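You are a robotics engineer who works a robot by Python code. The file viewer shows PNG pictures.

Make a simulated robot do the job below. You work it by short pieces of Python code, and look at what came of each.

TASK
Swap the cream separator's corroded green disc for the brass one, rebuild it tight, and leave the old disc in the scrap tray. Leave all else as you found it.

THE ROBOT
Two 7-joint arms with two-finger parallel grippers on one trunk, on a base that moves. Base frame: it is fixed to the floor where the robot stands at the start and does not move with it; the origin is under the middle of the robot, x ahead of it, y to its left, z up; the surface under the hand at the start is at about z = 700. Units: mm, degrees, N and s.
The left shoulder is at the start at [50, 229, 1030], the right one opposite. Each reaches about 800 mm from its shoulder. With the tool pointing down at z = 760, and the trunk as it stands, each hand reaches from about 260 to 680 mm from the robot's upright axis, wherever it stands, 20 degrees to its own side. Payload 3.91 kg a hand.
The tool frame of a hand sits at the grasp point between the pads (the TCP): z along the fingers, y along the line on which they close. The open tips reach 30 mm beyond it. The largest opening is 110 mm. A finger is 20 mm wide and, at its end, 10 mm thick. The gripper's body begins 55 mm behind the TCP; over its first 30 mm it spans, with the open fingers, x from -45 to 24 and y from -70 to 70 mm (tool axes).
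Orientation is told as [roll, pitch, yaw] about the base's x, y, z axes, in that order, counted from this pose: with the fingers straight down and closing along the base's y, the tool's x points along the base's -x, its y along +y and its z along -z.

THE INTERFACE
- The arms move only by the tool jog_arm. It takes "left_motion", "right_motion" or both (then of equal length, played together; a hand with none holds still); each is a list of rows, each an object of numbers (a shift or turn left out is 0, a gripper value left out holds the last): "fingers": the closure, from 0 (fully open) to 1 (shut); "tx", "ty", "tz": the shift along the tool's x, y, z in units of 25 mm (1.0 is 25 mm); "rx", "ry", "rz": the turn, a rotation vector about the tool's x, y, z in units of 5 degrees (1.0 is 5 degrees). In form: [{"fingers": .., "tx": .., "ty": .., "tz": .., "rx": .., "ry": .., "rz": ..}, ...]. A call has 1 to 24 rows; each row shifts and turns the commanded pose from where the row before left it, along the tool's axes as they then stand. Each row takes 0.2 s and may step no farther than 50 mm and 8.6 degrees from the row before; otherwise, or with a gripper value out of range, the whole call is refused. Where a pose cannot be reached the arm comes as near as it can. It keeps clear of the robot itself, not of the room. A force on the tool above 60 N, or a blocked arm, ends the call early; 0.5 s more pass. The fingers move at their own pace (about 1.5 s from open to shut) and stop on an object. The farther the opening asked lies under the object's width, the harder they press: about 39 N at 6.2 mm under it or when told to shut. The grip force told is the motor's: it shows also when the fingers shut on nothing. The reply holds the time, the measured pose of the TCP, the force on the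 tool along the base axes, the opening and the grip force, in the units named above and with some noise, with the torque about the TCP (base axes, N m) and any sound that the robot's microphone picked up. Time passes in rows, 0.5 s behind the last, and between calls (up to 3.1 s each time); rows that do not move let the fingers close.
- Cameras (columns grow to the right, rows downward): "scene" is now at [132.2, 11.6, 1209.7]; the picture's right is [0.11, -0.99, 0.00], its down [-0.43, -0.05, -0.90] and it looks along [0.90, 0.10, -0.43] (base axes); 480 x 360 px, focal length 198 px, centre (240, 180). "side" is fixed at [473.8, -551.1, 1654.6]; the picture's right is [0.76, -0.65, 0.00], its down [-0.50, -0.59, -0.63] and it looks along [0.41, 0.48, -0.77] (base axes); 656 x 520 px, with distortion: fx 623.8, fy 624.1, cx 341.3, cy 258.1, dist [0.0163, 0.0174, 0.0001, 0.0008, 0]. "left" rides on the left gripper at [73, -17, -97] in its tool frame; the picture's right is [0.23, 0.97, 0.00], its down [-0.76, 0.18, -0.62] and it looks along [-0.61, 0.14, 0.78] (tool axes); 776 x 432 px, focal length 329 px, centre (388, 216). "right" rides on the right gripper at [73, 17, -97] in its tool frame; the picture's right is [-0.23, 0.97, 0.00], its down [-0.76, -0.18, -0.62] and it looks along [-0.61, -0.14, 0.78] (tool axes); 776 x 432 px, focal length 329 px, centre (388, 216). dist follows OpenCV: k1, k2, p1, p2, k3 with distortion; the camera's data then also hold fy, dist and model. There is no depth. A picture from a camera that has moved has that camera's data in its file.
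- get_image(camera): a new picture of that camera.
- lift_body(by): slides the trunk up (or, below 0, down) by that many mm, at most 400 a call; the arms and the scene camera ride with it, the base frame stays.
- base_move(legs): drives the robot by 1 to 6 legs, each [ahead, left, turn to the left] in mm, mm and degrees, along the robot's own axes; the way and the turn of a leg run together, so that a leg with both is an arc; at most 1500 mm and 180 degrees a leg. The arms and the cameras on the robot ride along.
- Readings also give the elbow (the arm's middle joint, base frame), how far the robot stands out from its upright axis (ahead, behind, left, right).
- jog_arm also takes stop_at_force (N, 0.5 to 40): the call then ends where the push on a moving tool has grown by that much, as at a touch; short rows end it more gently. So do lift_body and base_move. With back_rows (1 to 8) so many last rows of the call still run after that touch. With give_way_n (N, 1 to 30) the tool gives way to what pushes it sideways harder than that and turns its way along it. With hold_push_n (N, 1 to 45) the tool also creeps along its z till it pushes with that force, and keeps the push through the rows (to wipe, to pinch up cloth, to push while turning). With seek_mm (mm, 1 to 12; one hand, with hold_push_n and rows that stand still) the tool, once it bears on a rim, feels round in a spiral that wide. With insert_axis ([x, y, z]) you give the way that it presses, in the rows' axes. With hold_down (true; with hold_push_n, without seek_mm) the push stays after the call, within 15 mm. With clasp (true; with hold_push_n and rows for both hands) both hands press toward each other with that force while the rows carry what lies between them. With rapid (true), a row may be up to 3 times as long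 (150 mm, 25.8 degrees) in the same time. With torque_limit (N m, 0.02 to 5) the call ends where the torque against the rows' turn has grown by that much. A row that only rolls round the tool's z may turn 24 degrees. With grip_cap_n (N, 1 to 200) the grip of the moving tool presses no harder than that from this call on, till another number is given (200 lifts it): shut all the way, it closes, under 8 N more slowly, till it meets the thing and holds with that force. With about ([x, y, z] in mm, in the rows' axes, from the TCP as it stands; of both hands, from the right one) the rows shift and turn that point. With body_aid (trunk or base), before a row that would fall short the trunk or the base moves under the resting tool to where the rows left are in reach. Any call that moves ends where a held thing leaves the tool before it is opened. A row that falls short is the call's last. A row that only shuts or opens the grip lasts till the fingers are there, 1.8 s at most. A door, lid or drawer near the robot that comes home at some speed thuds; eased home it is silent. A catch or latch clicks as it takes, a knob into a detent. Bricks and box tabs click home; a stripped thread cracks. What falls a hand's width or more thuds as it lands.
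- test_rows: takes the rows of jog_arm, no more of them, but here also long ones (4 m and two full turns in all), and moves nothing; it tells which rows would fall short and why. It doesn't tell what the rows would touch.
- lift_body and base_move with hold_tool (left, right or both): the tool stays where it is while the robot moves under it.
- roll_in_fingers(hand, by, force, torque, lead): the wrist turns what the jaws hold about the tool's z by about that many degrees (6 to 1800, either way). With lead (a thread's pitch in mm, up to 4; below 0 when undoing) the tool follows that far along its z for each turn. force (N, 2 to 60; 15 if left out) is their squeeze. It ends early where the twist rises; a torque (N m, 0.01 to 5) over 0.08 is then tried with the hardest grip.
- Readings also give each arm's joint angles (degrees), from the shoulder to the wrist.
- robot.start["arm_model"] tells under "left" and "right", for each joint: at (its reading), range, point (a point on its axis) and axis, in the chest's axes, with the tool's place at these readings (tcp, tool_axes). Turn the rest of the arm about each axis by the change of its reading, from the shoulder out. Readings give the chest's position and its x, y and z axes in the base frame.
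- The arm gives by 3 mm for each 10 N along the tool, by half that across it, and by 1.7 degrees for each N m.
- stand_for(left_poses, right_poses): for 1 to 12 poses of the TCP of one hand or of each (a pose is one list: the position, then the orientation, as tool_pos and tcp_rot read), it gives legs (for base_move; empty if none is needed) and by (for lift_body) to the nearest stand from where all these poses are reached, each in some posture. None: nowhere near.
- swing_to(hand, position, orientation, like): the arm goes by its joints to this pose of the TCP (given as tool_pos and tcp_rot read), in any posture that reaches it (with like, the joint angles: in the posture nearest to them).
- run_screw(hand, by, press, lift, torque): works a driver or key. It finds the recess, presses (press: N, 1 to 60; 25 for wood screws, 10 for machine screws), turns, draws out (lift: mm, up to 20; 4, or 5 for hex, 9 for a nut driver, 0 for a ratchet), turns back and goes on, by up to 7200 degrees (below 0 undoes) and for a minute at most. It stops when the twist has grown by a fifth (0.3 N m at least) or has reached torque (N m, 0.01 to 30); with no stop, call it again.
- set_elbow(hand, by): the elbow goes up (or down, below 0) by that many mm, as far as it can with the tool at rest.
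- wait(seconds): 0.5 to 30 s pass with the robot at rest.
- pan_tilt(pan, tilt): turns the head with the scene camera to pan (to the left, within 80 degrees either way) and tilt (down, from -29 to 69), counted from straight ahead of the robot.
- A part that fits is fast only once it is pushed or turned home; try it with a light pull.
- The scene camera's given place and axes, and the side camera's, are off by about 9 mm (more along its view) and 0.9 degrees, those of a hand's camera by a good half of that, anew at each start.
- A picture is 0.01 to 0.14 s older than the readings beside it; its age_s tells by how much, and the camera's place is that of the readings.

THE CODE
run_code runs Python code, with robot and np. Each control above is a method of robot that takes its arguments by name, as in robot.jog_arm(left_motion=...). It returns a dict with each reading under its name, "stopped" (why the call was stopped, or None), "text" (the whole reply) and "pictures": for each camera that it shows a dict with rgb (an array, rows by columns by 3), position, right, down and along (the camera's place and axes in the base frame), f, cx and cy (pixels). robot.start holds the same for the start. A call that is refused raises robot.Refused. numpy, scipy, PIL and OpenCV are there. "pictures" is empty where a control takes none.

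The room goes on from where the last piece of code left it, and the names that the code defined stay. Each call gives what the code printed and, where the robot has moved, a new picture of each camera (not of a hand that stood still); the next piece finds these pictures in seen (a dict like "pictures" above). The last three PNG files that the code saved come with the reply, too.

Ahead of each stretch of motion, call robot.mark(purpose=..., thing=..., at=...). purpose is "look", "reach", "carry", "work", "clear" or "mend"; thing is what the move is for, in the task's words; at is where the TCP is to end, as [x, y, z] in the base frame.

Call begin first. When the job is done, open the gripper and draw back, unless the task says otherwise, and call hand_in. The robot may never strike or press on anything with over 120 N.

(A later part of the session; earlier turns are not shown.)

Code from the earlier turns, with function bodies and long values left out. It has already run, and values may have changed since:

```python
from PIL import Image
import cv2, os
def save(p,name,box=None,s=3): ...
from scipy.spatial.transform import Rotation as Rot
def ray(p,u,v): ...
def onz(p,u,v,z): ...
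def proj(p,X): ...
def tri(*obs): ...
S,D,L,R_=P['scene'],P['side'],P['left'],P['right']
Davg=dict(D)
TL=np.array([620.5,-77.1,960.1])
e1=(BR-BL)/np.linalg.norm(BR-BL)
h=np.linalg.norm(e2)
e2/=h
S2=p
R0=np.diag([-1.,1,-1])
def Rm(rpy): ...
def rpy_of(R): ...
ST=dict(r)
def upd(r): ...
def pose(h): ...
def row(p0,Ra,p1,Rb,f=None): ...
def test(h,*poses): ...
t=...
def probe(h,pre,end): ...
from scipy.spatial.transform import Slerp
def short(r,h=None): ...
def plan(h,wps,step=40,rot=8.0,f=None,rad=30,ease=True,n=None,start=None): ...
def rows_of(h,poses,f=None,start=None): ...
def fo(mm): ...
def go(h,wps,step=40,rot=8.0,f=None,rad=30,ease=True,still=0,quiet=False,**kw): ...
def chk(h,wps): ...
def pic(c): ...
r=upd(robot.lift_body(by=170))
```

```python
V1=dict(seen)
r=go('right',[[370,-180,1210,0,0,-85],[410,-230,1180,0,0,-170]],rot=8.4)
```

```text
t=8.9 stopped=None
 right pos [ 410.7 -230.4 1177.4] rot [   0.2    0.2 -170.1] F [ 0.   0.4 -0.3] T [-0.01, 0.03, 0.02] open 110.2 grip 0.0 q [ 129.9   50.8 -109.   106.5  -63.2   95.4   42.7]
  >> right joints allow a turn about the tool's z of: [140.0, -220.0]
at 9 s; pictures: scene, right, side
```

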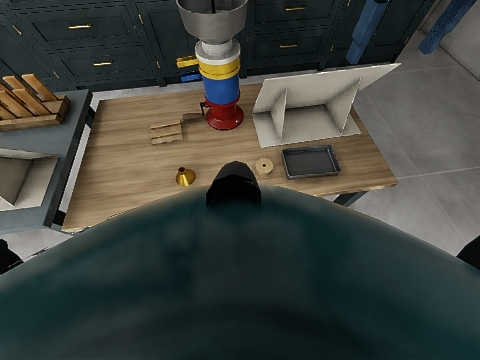

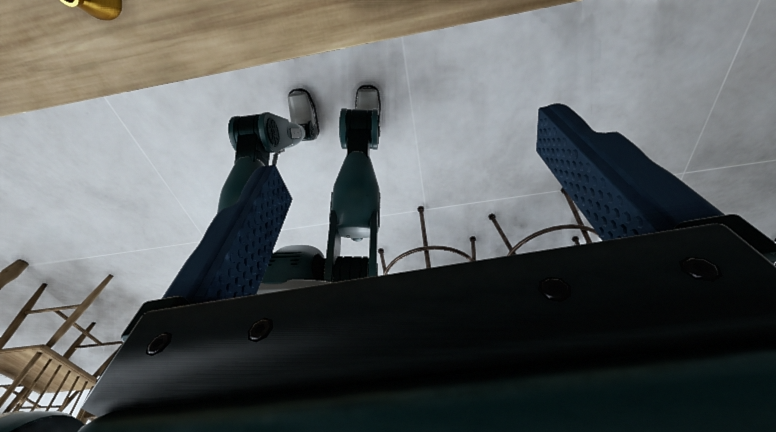

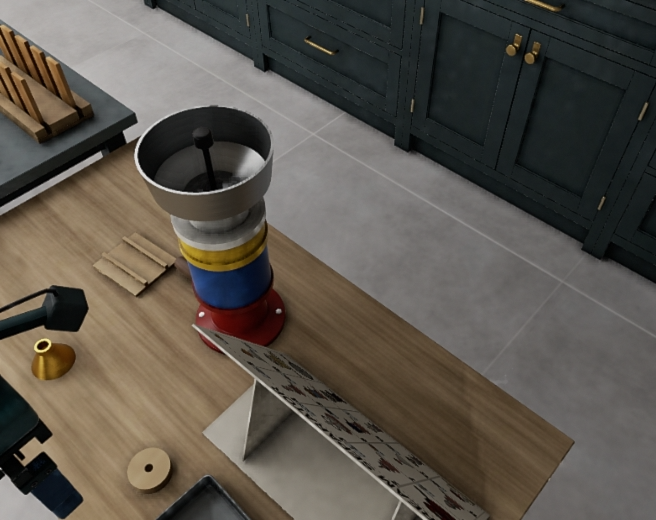

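```python
Rb=seen['right']
save(Rb,'a.png',(200,60,440,310),4)
for n,(u,v) in dict(toeR=(368,85),toeL=(298,88)).items(): print(n,onz(Rb,u,v,30))
def ony(p,u,v,y):
    o,d=ray(p,u,v); return o+d*(y-o[1])/d[1]
for n,(u,v) in dict(kneeR=(359,110),kneeL=(250,116),thighR=(357,170),thighR2=(355,225),hipR=(350,265),pelvis=(295,255)).items():
    print(n,[onz(Rb,u,v,z) for z in (400,500,600,700,800)])
print([onz(Rb,u,v,700) for u,v in ((0,117),(300,57),(580,0))])
for z in (800,750,700,660):
    pre=[[380,-200,950,0,0,-170],[330,-100,z+30,0,50,-180],[300,-100,z,0,60,-180]]
    print(z,probe('right',pre,[0,-100,z,0,60,-180]))
```

```text
toeR [ 118.5 -144.8   30. ]
toeL [121.8 114.1  30. ]
kneeR [array([ 163.8, -142. ,  400. ]), array([ 200.6, -152.9,  500. ]), array([ 237.5, -163.7,  600. ]), array([ 274.3, -174.6,  700. ]), array([ 311.1, -185.5,  800. ])]
kneeL [array([163.4, 157.4, 400. ]), array([200.3, 112.4, 500. ]), array([237.1,  67.3, 600. ]), array([274. ,  22.3, 700. ]), array([310.9, -22.8, 800. ])]
thighR [array([ -21.3, -115.7,  400. ]), array([  36.7, -129.6,  500. ]), array([  94.7, -143.4,  600. ]), array([ 152.6, -157.3,  700. ]), array([ 210.6, -171.2,  800. ])]
thighR2 [array([-238.7,  -84.2,  400. ]), array([-156. , -101.7,  500. ]), array([ -73.2, -119.1,  600. ]), array([   9.6, -136.6,  700. ]), array([  92.4, -154.1,  800. ])]
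hipR [array([-437. ,  -41.7,  400. ]), array([-331.6,  -64.1,  500. ]), array([-226.2,  -86.4,  600. ]), array([-120.8, -108.7,  700. ]), array([ -15.4, -131.1,  800. ])]
pelvis [array([-372. ,  156.9,  400. ]), array([-274. ,  111.9,  500. ]), array([-176. ,   66.9,  600. ]), array([-78.1,  21.9, 700. ]), array([ 19.9, -23.1, 800. ])]
[array([296.6, 472.2, 700. ]), array([366., -89., 700.]), array([ 420.2, -516.7,  700. ])]
800 right hand would fall short: row 2, 3, 4 (row 2: joint 3, 5 at its end (1 is at the shoulder); short by 16.0 mm and 5.0 degrees; no clear posture reaches the last pose from here; it does with the base 200.0 mm ahead and 0.0 to the
750 right hand would fall short: row 2, 3, 4 (row 2: joint 3, 5 at its end (1 is at the shoulder); short by 45.0 mm and 11.0 degrees; no clear posture reaches the last pose from here; it does with the base 200.0 mm ahead and 0.0 to th
700 right hand would fall short: row 2, 3, 4 (row 2: joint 3, 5 at its end (1 is at the shoulder); short by 72.0 mm and 15.0 degrees; no clear posture reaches the last pose from here; it does with the base 0.0 mm ahead and 200.0 to th
660 right hand would fall short: row 2, 3, 4 (row 2: joint 3, 5 at its end (1 is at the shoulder); short by 94.0 mm and 17.0 degrees; no clear posture reaches the last pose from here; it does with the base 0.0 mm ahead and 200.0 to th
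at 9 s; pictures: scene, side, a.png
```

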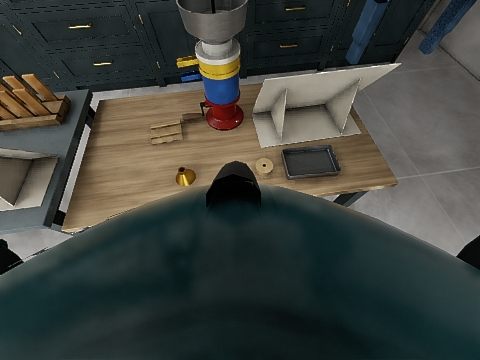

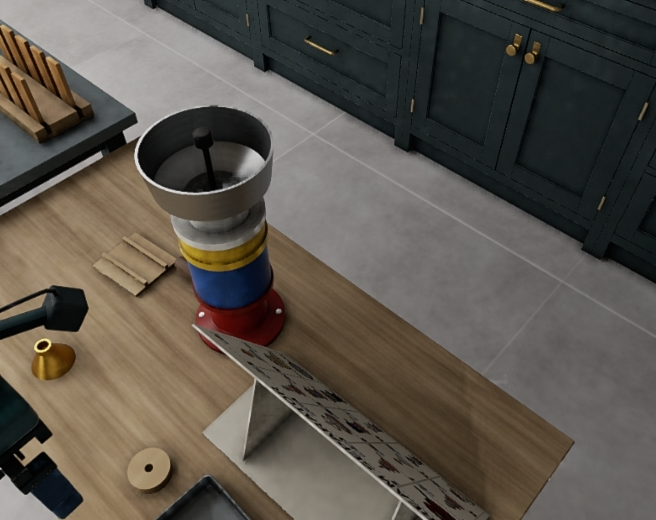

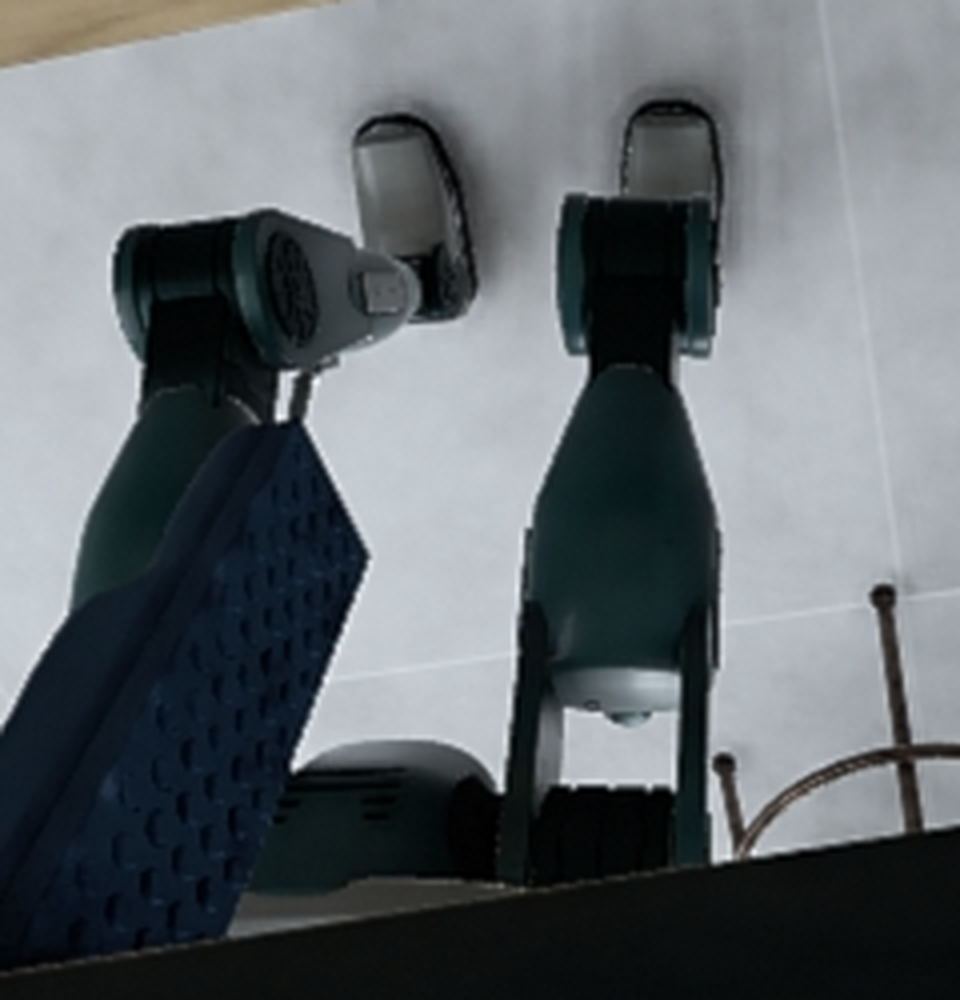

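```python
robot.mark(purpose='reach',thing='cream separator',at=[697,218,1235])
r=upd(robot.base_move(legs=[[175,0,0]]));print(r['text'])
r=upd(robot.pan_tilt(pan=5,tilt=40))
chk('right',[[790,-230,1085,0,0,-180]])
```

```text
clock: 14.8
left_tool_pos: [678.7, 216.1, 1235.6]
left_tcp_rot: [0.0, -0.1, 0.1]
left_ft_force: [-0.6, 0.2, -0.1]
left_ft_torque: [-0.04, 0.07, 0.0]
left_opening: 110.1
left_grasp_force: 0.0
left_joint angles: [109.8, 32.5, -79.7, 69.9, 99.4, -115.1, 41.1]
left_elbow: [464.1, 381.6, 1293.0]
right_tool_pos: [567.0, -231.7, 1178.1]
right_tcp_rot: [0.1, 0.2, -169.8]
right_ft_force: [-0.6, -0.9, -0.1]
right_ft_torque: [0.0, 0.0, 0.0]
right_opening: 110.2
right_grasp_force: 0.1
right_joint angles: [129.9, 50.8, -109.0, 106.5, -63.2, 95.4, 42.6]
right_elbow: [374.2, -458.4, 1331.5]
trunk travel left (down, up): [-420.0, 83.0]
robot x, y, heading: [156.8, -0.3, 0.2]
stands out: [570.0, 295.0, 446.0, 526.0]
chest position: [156.7, -0.1, 1200.3]
chest axes: [[1.0, -0.0007, 0.0], [0.0007, 1.0, 0.0], [0.0, 0.0, 1.0]]
head pan, tilt: [0.0, 62.0]
stops so far: 1
stopped in leg 1: the robot was blocked (the scanner: something stands in the base's way); the commanded pose is now the measured one
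every row is in reach
at 16 s; pictures: scene, right, left, side
```

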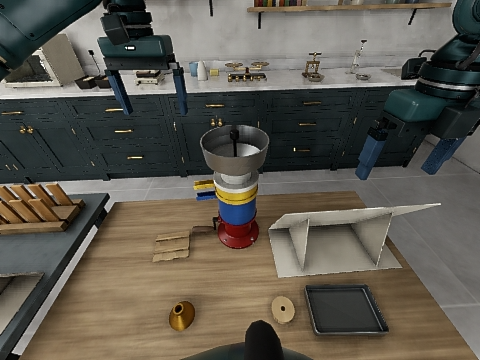

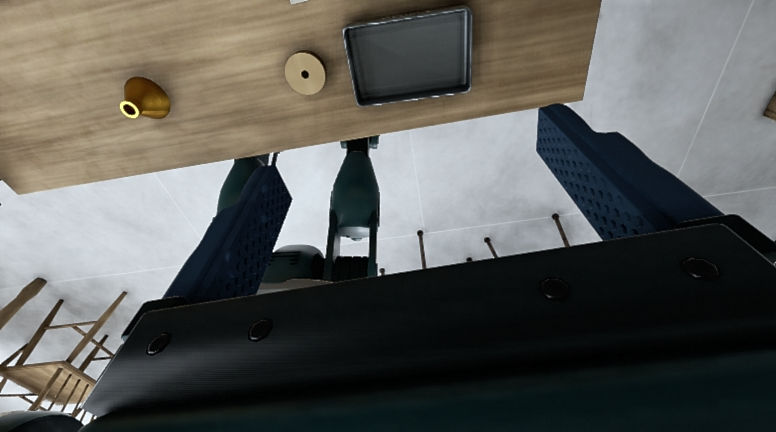

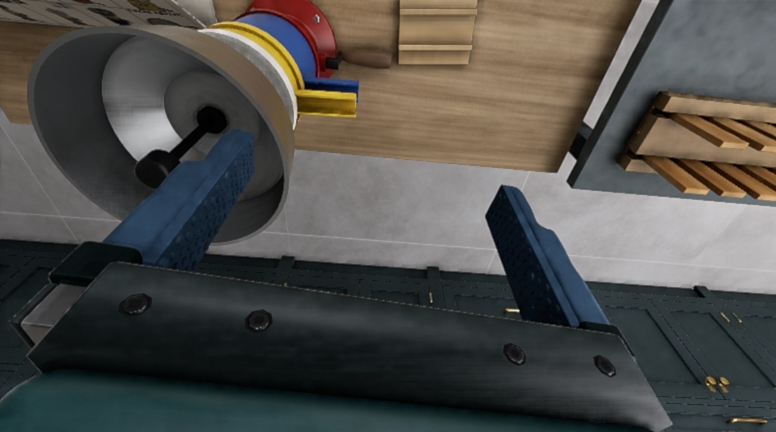

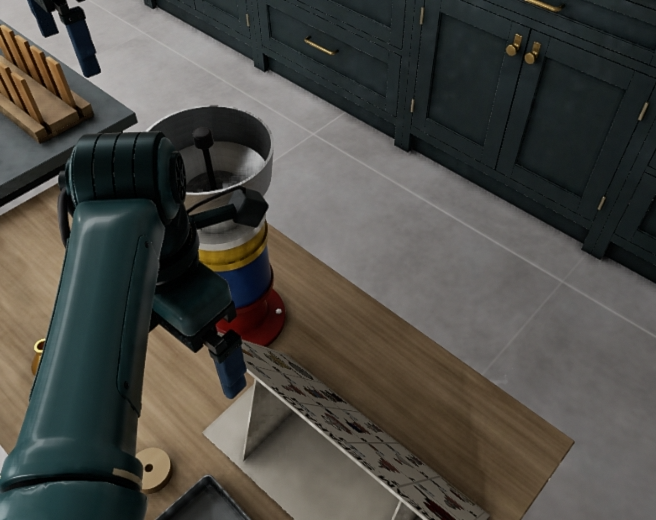

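```python
V2=dict(seen)
robot.mark(purpose='look',thing='assembly sheet',at=[795,-235,1080])
r=go('right',[[795,-235,1080,0,0,-183]])
p=pic('right');C1=p
def rect(p,name,gain=1.3,res=0.35):
    uu,vv=np.meshgrid(np.arange(460,-20,-res),np.arange(-20,h_+20,res))
    X=TL+uu[...,None]*e1+vv[...,None]*e2
    m=proj(p,X.reshape(-1,3)).reshape(uu.shape+(2,)).astype(np.float32)
    out=cv2.remap(p['rgb'],m[...,0],m[...,1],cv2.INTER_CUBIC)
    Image.fromarray(np.clip(out.astype(float)*gain,0,255).astype(np.uint8)).save(name)
h_=h
rect(p,'a.png')
```

```text
t=18.0 stopped=None
 right pos [ 795.8 -233.9 1078.6] rot [  0.1  -0.1 177.1] F [-0.8  0.2 -0.2] T [-0.02, -0.04, 0.0] open 110.2 grip 0.0 q [ 103.2   16.9 -111.9   36.   -68.2   90.1   19.4]
  >> right joints allow a turn about the tool's z of: [150.0, -190.0]
  >> stops so far: 1
at 18 s; pictures: scene, right, side, a.png
```

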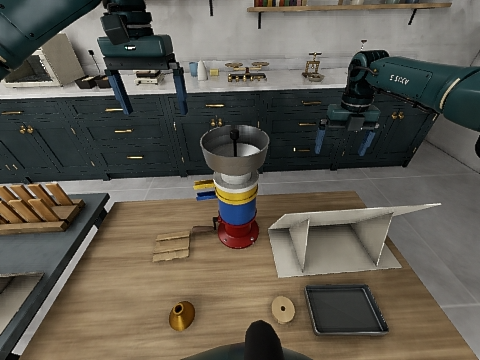

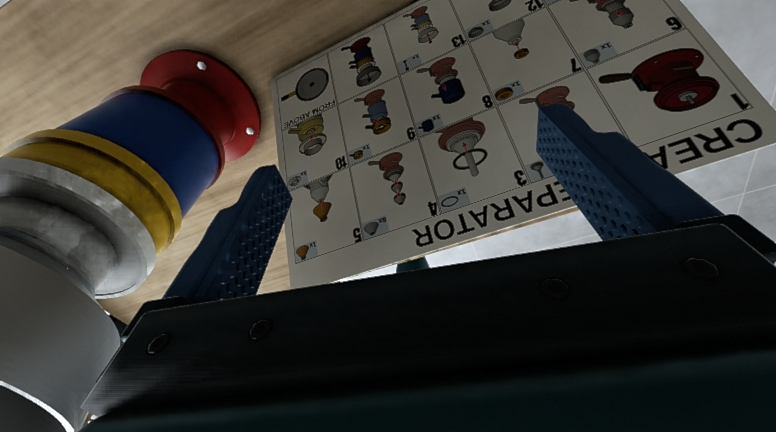

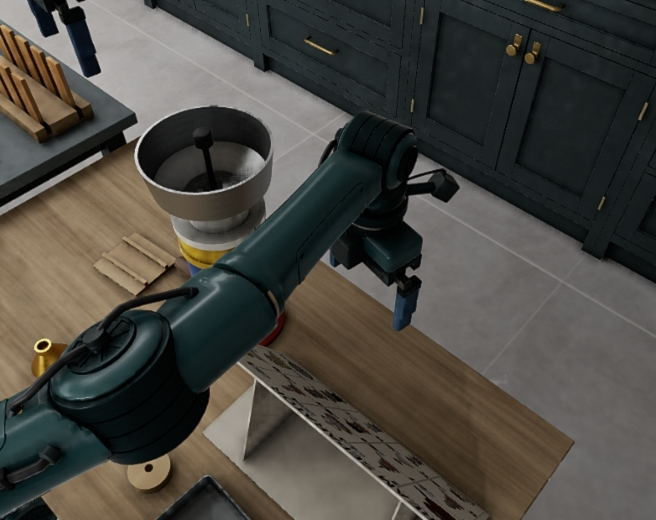

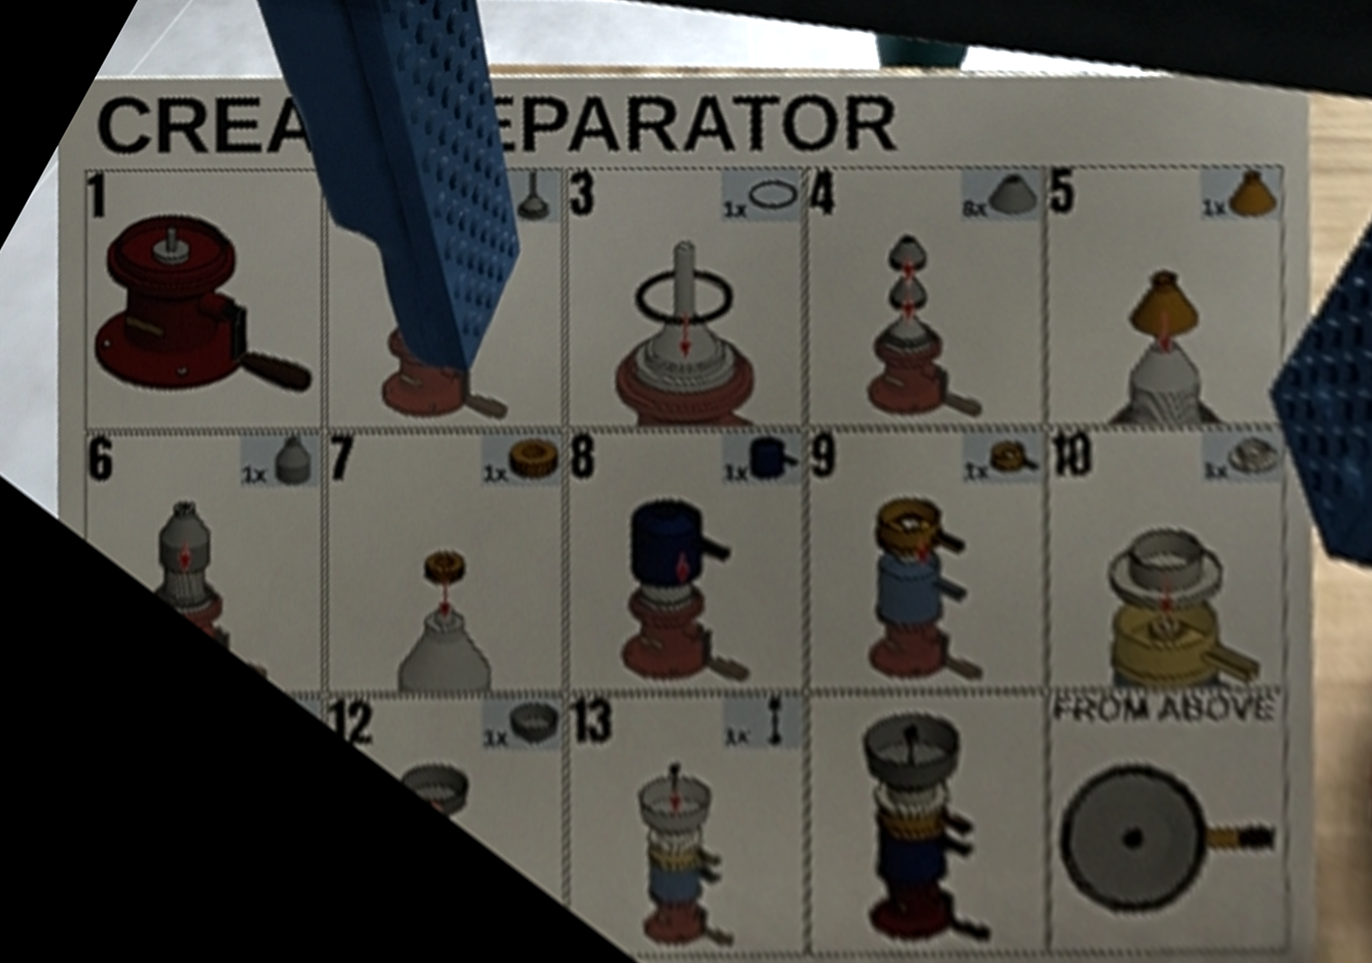

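```python
def avgpic(c,n=8):
    ps=[pic(c) for i in range(n)]
    q=dict(ps[-1]);q['rgb']=np.mean([i['rgb'].astype(float) for i in ps],0).astype(np.uint8);return q
C1=avgpic('right',10)
rect(C1,'full.png',gain=1.9,res=0.175)
im=Image.open('full.png');print(im.size)
im.crop((1120,330,2600,870)).save('a.png')
im.crop((160,850,1620,1400)).save('b.png')
im.crop((1130,850,2600,1920)).save('c.png')
```

```text
(2743, 1925)
at 18 s; pictures: a.png, b.png, c.png
```

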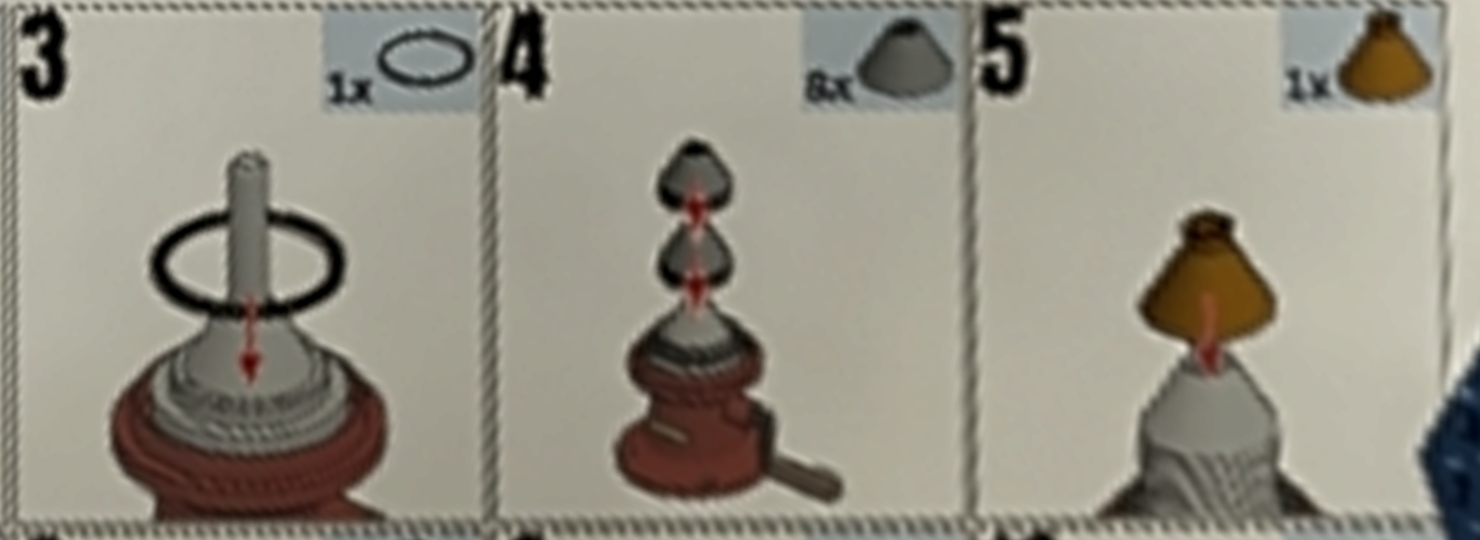

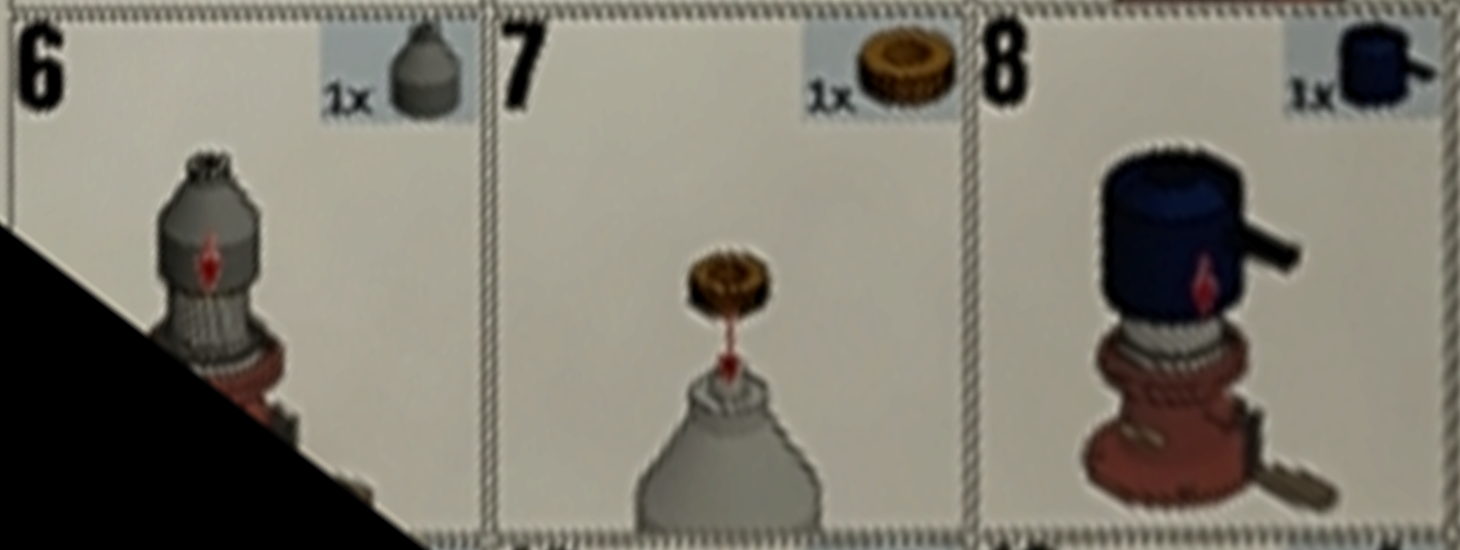

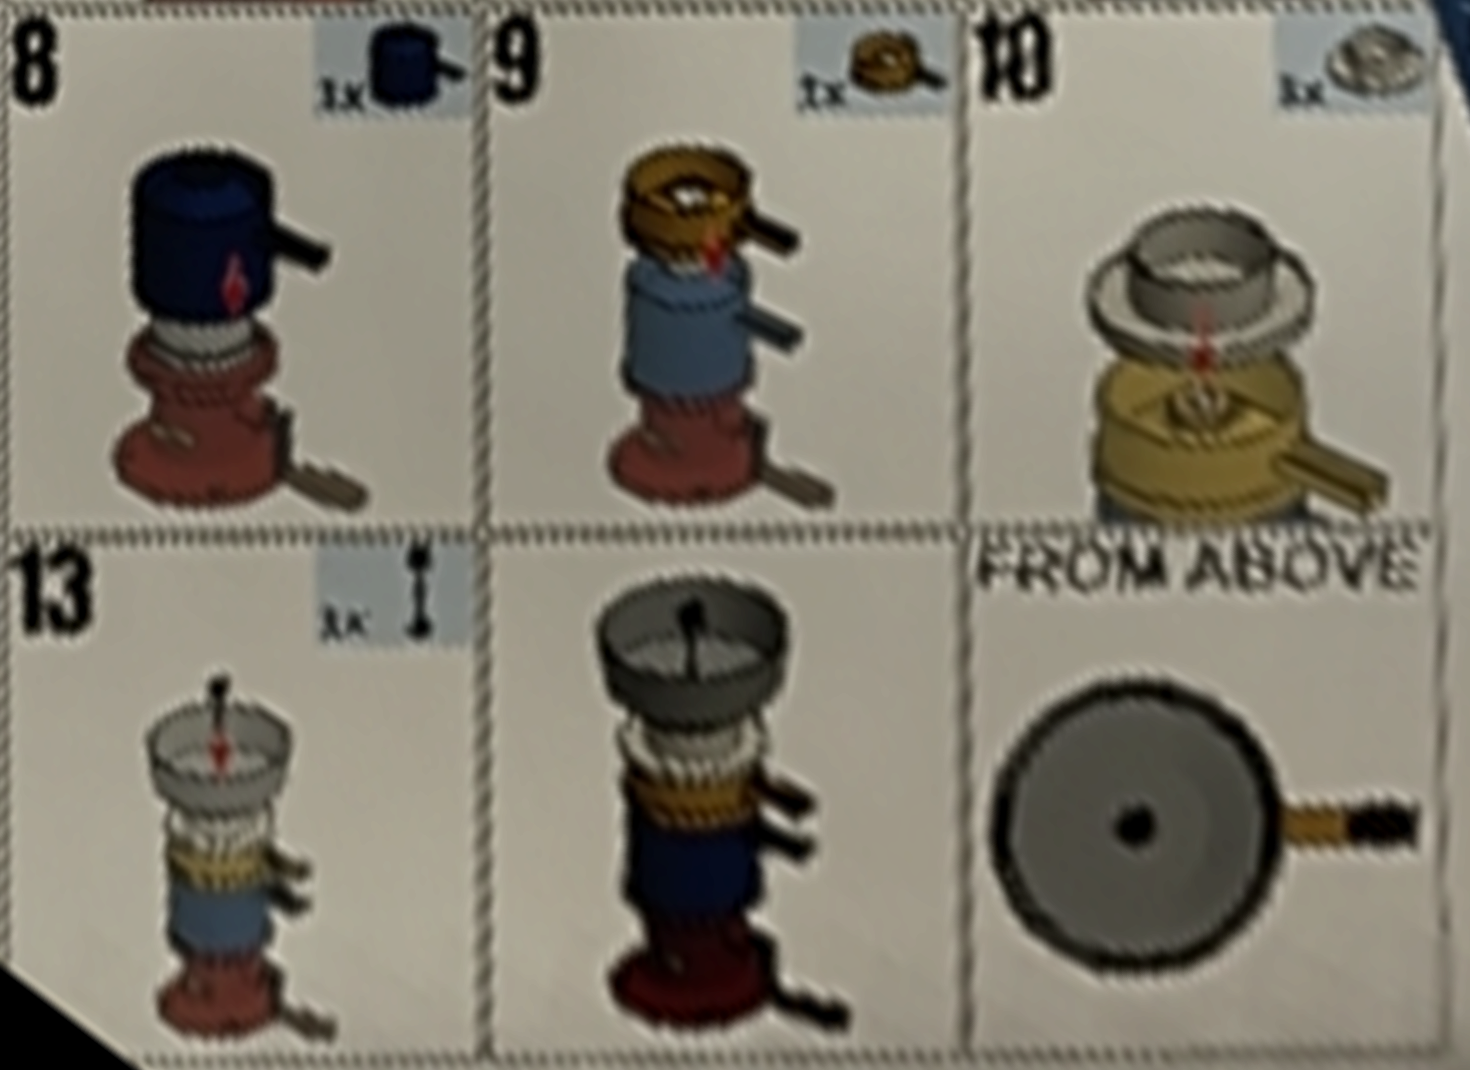

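```python
V3=dict(seen)
def crop(p,c,half=(30,22),s=8,pts=None,gain=1.0):
    x0,y0=int(c[0]-half[0]),int(c[1]-half[1])
    im=Image.fromarray(np.clip(p['rgb']*float(gain),0,255).astype(np.uint8)).crop((x0,y0,x0+2*half[0],y0+2*half[1])).resize((2*half[0]*s,2*half[1]*s),Image.BICUBIC)
    a=np.array(im)
    # pixel centre (i,j) has coordinate (i,j)
    for x in range((x0//10+1)*10,x0+2*half[0],10):
        X=int((x-x0+.5)*s);cv2.line(a,(X,0),(X,8),(0,255,255),1);cv2.putText(a,str(x),(X-12,20),0,.4,(0,255,255),1)
    for y in range((y0//10+1)*10,y0+2*half[1],10):
        Y=int((y-y0+.5)*s);cv2.line(a,(0,Y),(8,Y),(0,255,255),1);cv2.putText(a,str(y),(10,Y+4),0,.4,(0,255,255),1)
    if pts is not None:
        for q in np.atleast_2d(pts): cv2.circle(a,(int((q[0]-x0+.5)*s),int((q[1]-y0+.5)*s)),2,(255,0,255),-1)
    return a
def sheet(tiles,name,cols=3):
    H=max(t.shape[0] for t in tiles);W=max(t.shape[1] for t in tiles)
    rows=int(np.ceil(len(tiles)/cols));a=np.zeros((rows*(H+4),cols*(W+4),3),np.uint8)
    for i,t in enumerate(tiles): a[(i//cols)*(H+4):(i//cols)*(H+4)+t.shape[0],(i%cols)*(W+4):(i%cols)*(W+4)+t.shape[1]]=t
    Image.fromarray(a).save(name)
tips=np.array([[x,y,30] for y in(-55,55) for x in(-10,10)]+[[x,y,0] for y in(-55,55) for x in(-10,10)],float)
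tl=[]
for hh,p in (('left',V2['left']),('right',V3['right'])):
    pp,RR=pose(hh)
    print(hh,RR.T@(p['position']-pp),(RR.T@p['right']*100),(RR.T@p['down']*100),(RR.T@p['along']*100))
    uv=proj(p,pp+tips@RR.T);print(uv)
    for k in (0,2): tl.append(crop(p,uv[k:k+2].mean(0),(40,40),7,uv,1.5))
sheet(tl,'a.png',2)
```

```text
left [ 70.9 -17.2 -97.9] [22.8 97.4 -0.1] [-76.3  17.8 -62.2] [-60.5  14.2  78.3]
[[261.2 159.6]
 [260.9 116.2]
 [494.9 205.6]
 [513.9 170.7]
 [236.4 199.7]
 [233.4 151.4]
 [513.5 249. ]
 [537.9 211.7]]
right [ 72.7  18.7 -97.5] [-22.7  97.4   0.1] [-76.2 -17.7 -62.3] [-60.7 -14.3  78.2]
[[279.5 208.9]
 [260.5 174.4]
 [511.6 163.8]
 [511.7 121.2]
 [260.8 252.6]
 [236.5 216. ]
 [535.5 204.5]
 [538.1 157.2]]
at 18 s; pictures: a.png
```

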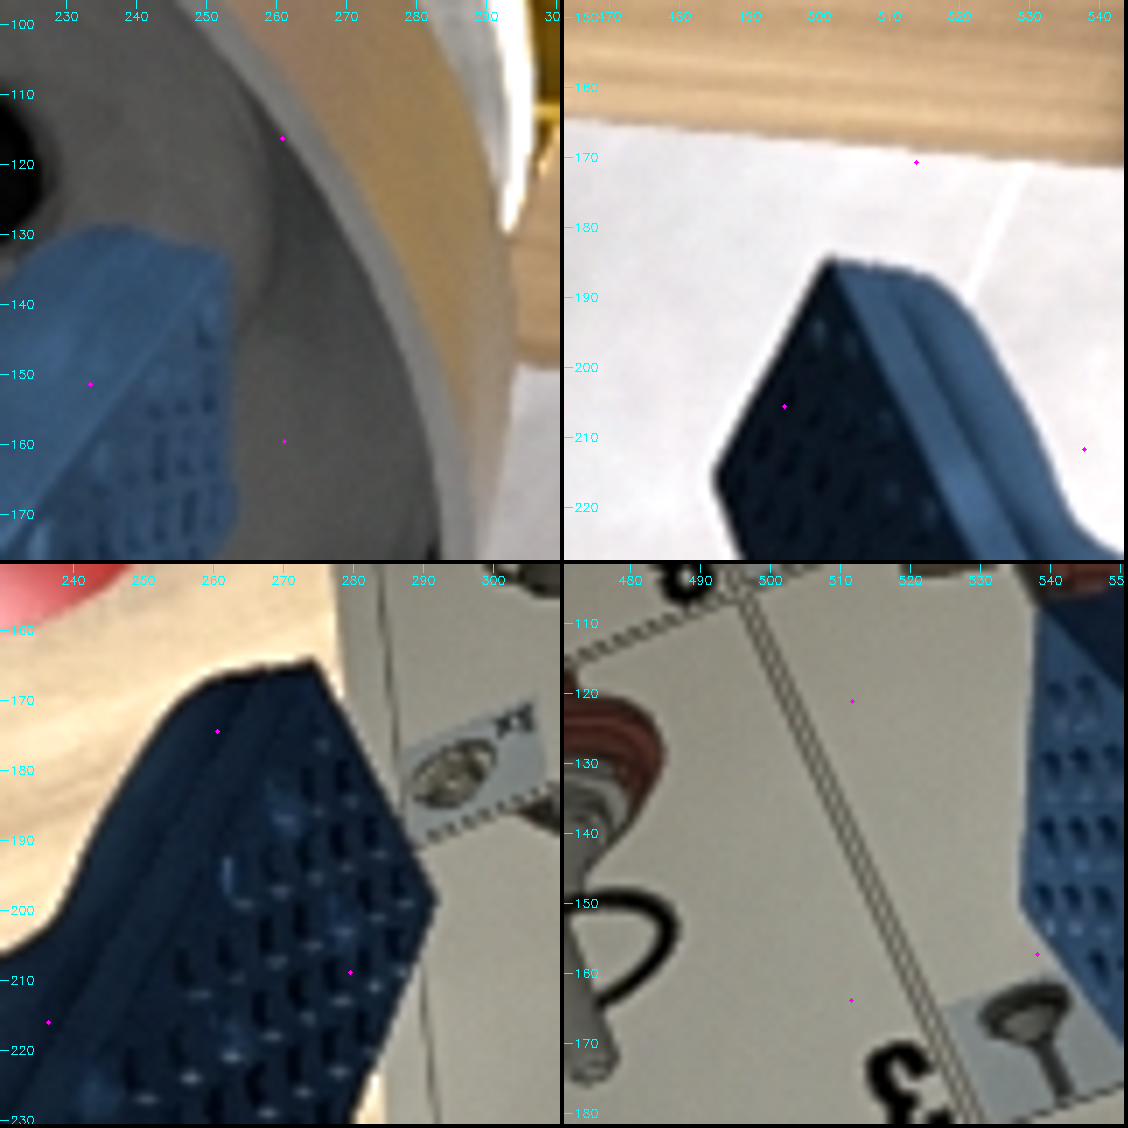

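```python
IM={'D':Davg,'S0':S,'S2':S2,'S3':V1['scene'],'S4':V2['scene'],'L0':L,'L1':V1['left'],'L2':V2['left'],'R0':R_,'R1':V1['right'],'R2':Rb,'R3':V2['right'],'R4':C1}
print(onz(C1,202,66,712),onz(C1,250,131,712),onz(V1['left'],256,106,712),onz(V1['left'],308,110,712))
FE={'puck':[484,-89,722],'brass':[451,192,756],'cbn':[578,-85,703],'ctl':[620,-77,960],'cbl':[768,-63,703],'tnr':[424,-548,700],'tfr':[1018,-483,700],'tfl':[880,640,700]}
def feat_tiles(names,keys=None,half=(16,16),s=8):
    tl=[]
    for n in names:
        for k,p in IM.items():
            if keys and k not in keys: continue
            X=np.array(FE[n],float)
            if (X-p['position'])@p['along']<30: continue
            uv=proj(p,X)[0];H,W=p['rgb'].shape[:2]
            if not(2<uv[0]<W-2 and 0<uv[1]<H-2): continue
            if k[0] in 'LR' and uv[1]>300: continue
            t=crop(p,uv,half,s,None,1.2);cv2.putText(t,n+' '+k,(60,t.shape[0]-8),0,.6,(255,0,255),2);tl.append(t)
    return tl
sheet(feat_tiles(['puck','brass']),'a.png',5)
sheet(feat_tiles(['cbn','ctl']),'b.png',5)
sheet(feat_tiles(['cbl','tnr','tfr']),'c.png',5)
```

```text
[823.1  12.2 712. ] [724.5  -0.7 712. ] [727.    8.2 712. ] [712.3 105.  712. ]
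at 18 s; pictures: a.png, b.png, c.png
```

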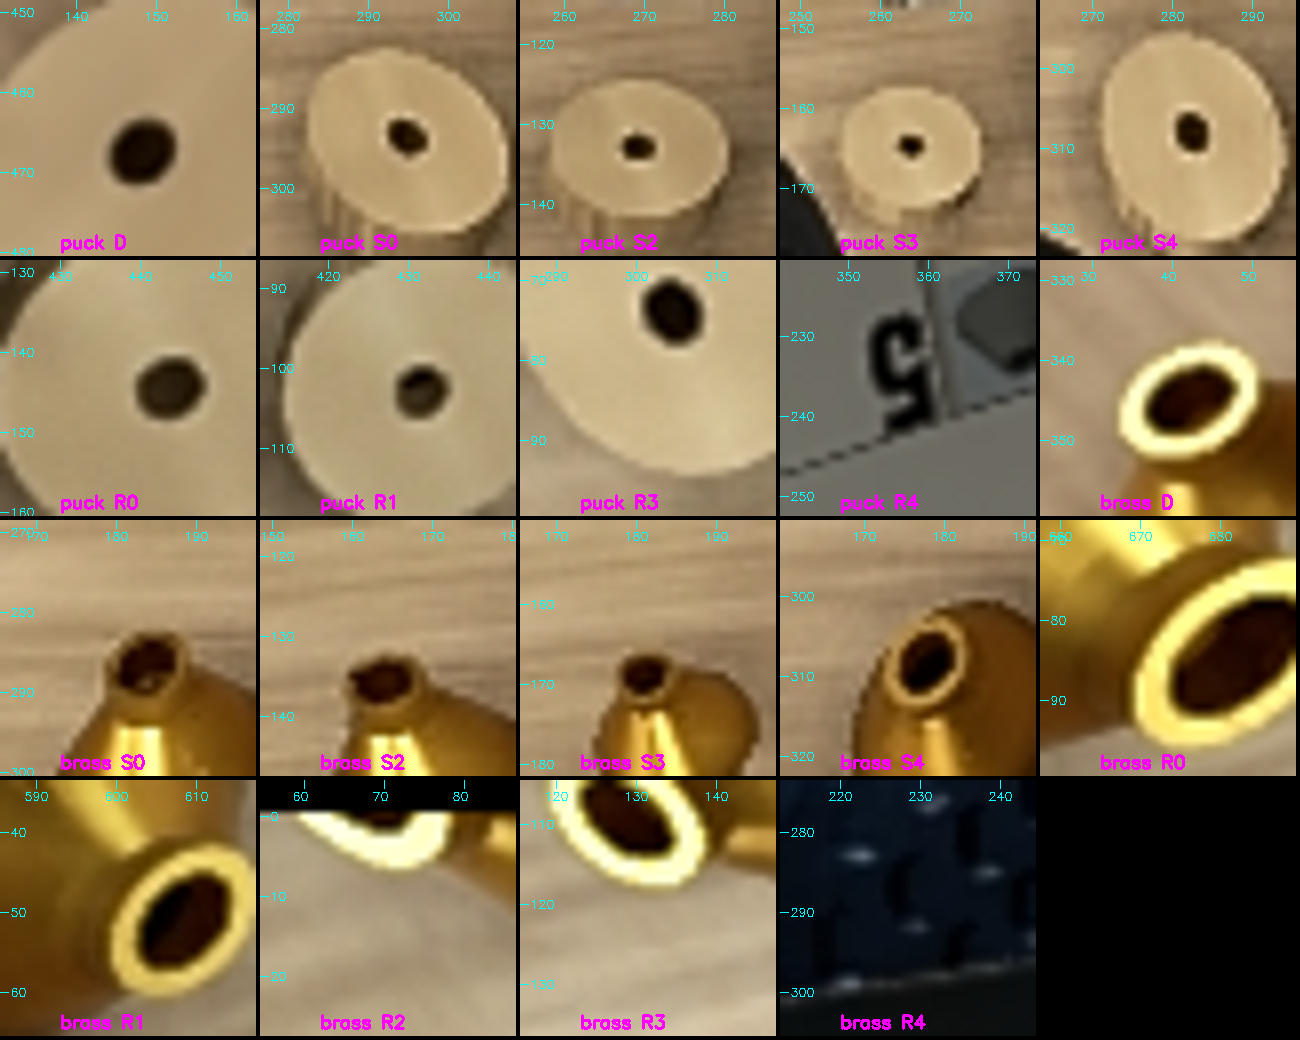

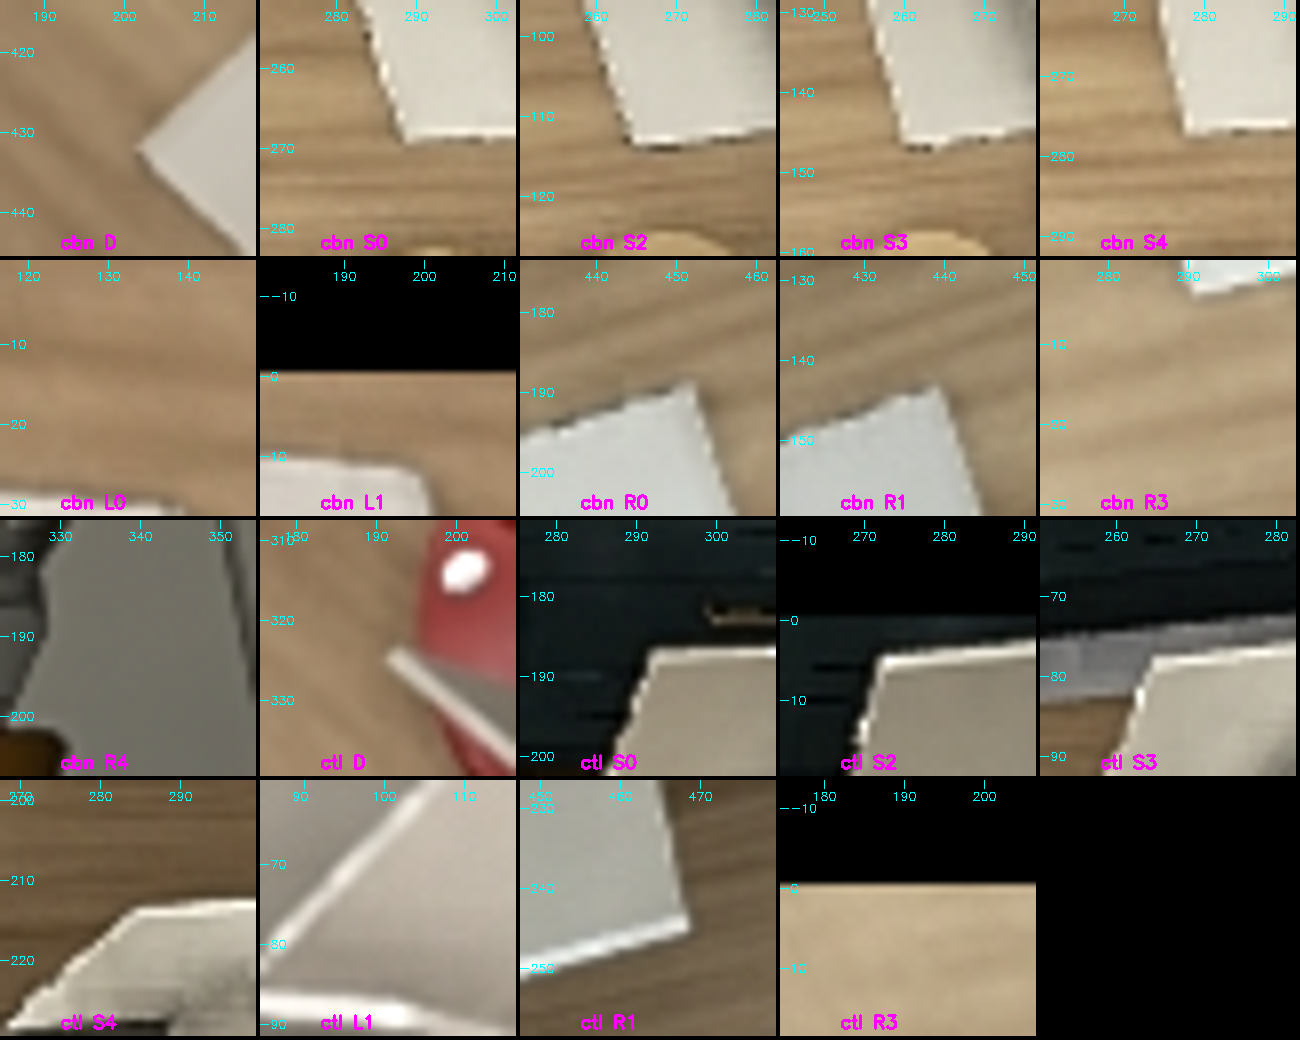

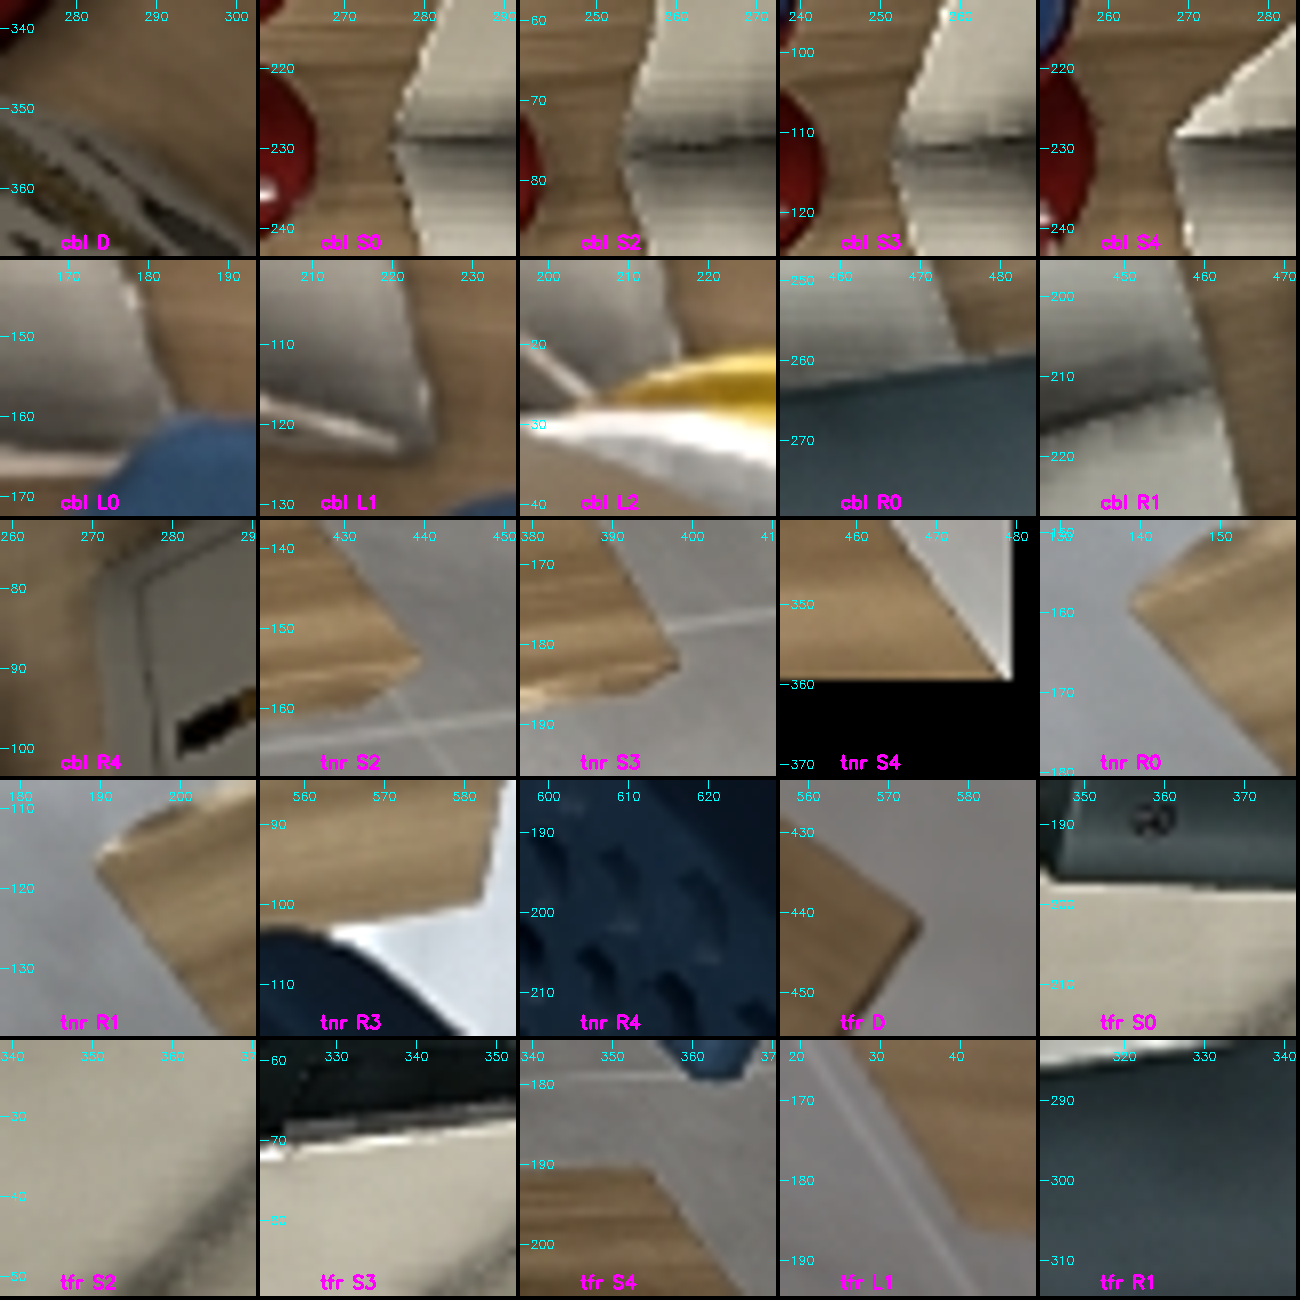

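```python
FE.update({'sc1':[725,3,712],'sc2':[712,103,712],'sc3':[823,14,712],'rk1':[598,333,706],'rk2':[618,218,706],'rk3':[722,236,706],'rk4':[705,350,706],'knob':[758,65,1117]})
print(onz(V2['left'],558,171,700))
FE['tfl']=list(onz(V2['left'],558,171,700))
sheet(feat_tiles(['sc1','sc2','sc3']),'a.png',6)
sheet(feat_tiles(['rk1','rk2','rk4'],keys=['D','S2','S4','L0','L1','L2','R1']),'b.png',5)
sheet(feat_tiles(['tfl','knob'],half=(20,20),s=7),'c.png',5)
```

```text
[888.2 652.6 700. ]
at 18 s; pictures: a.png, b.png, c.png
```

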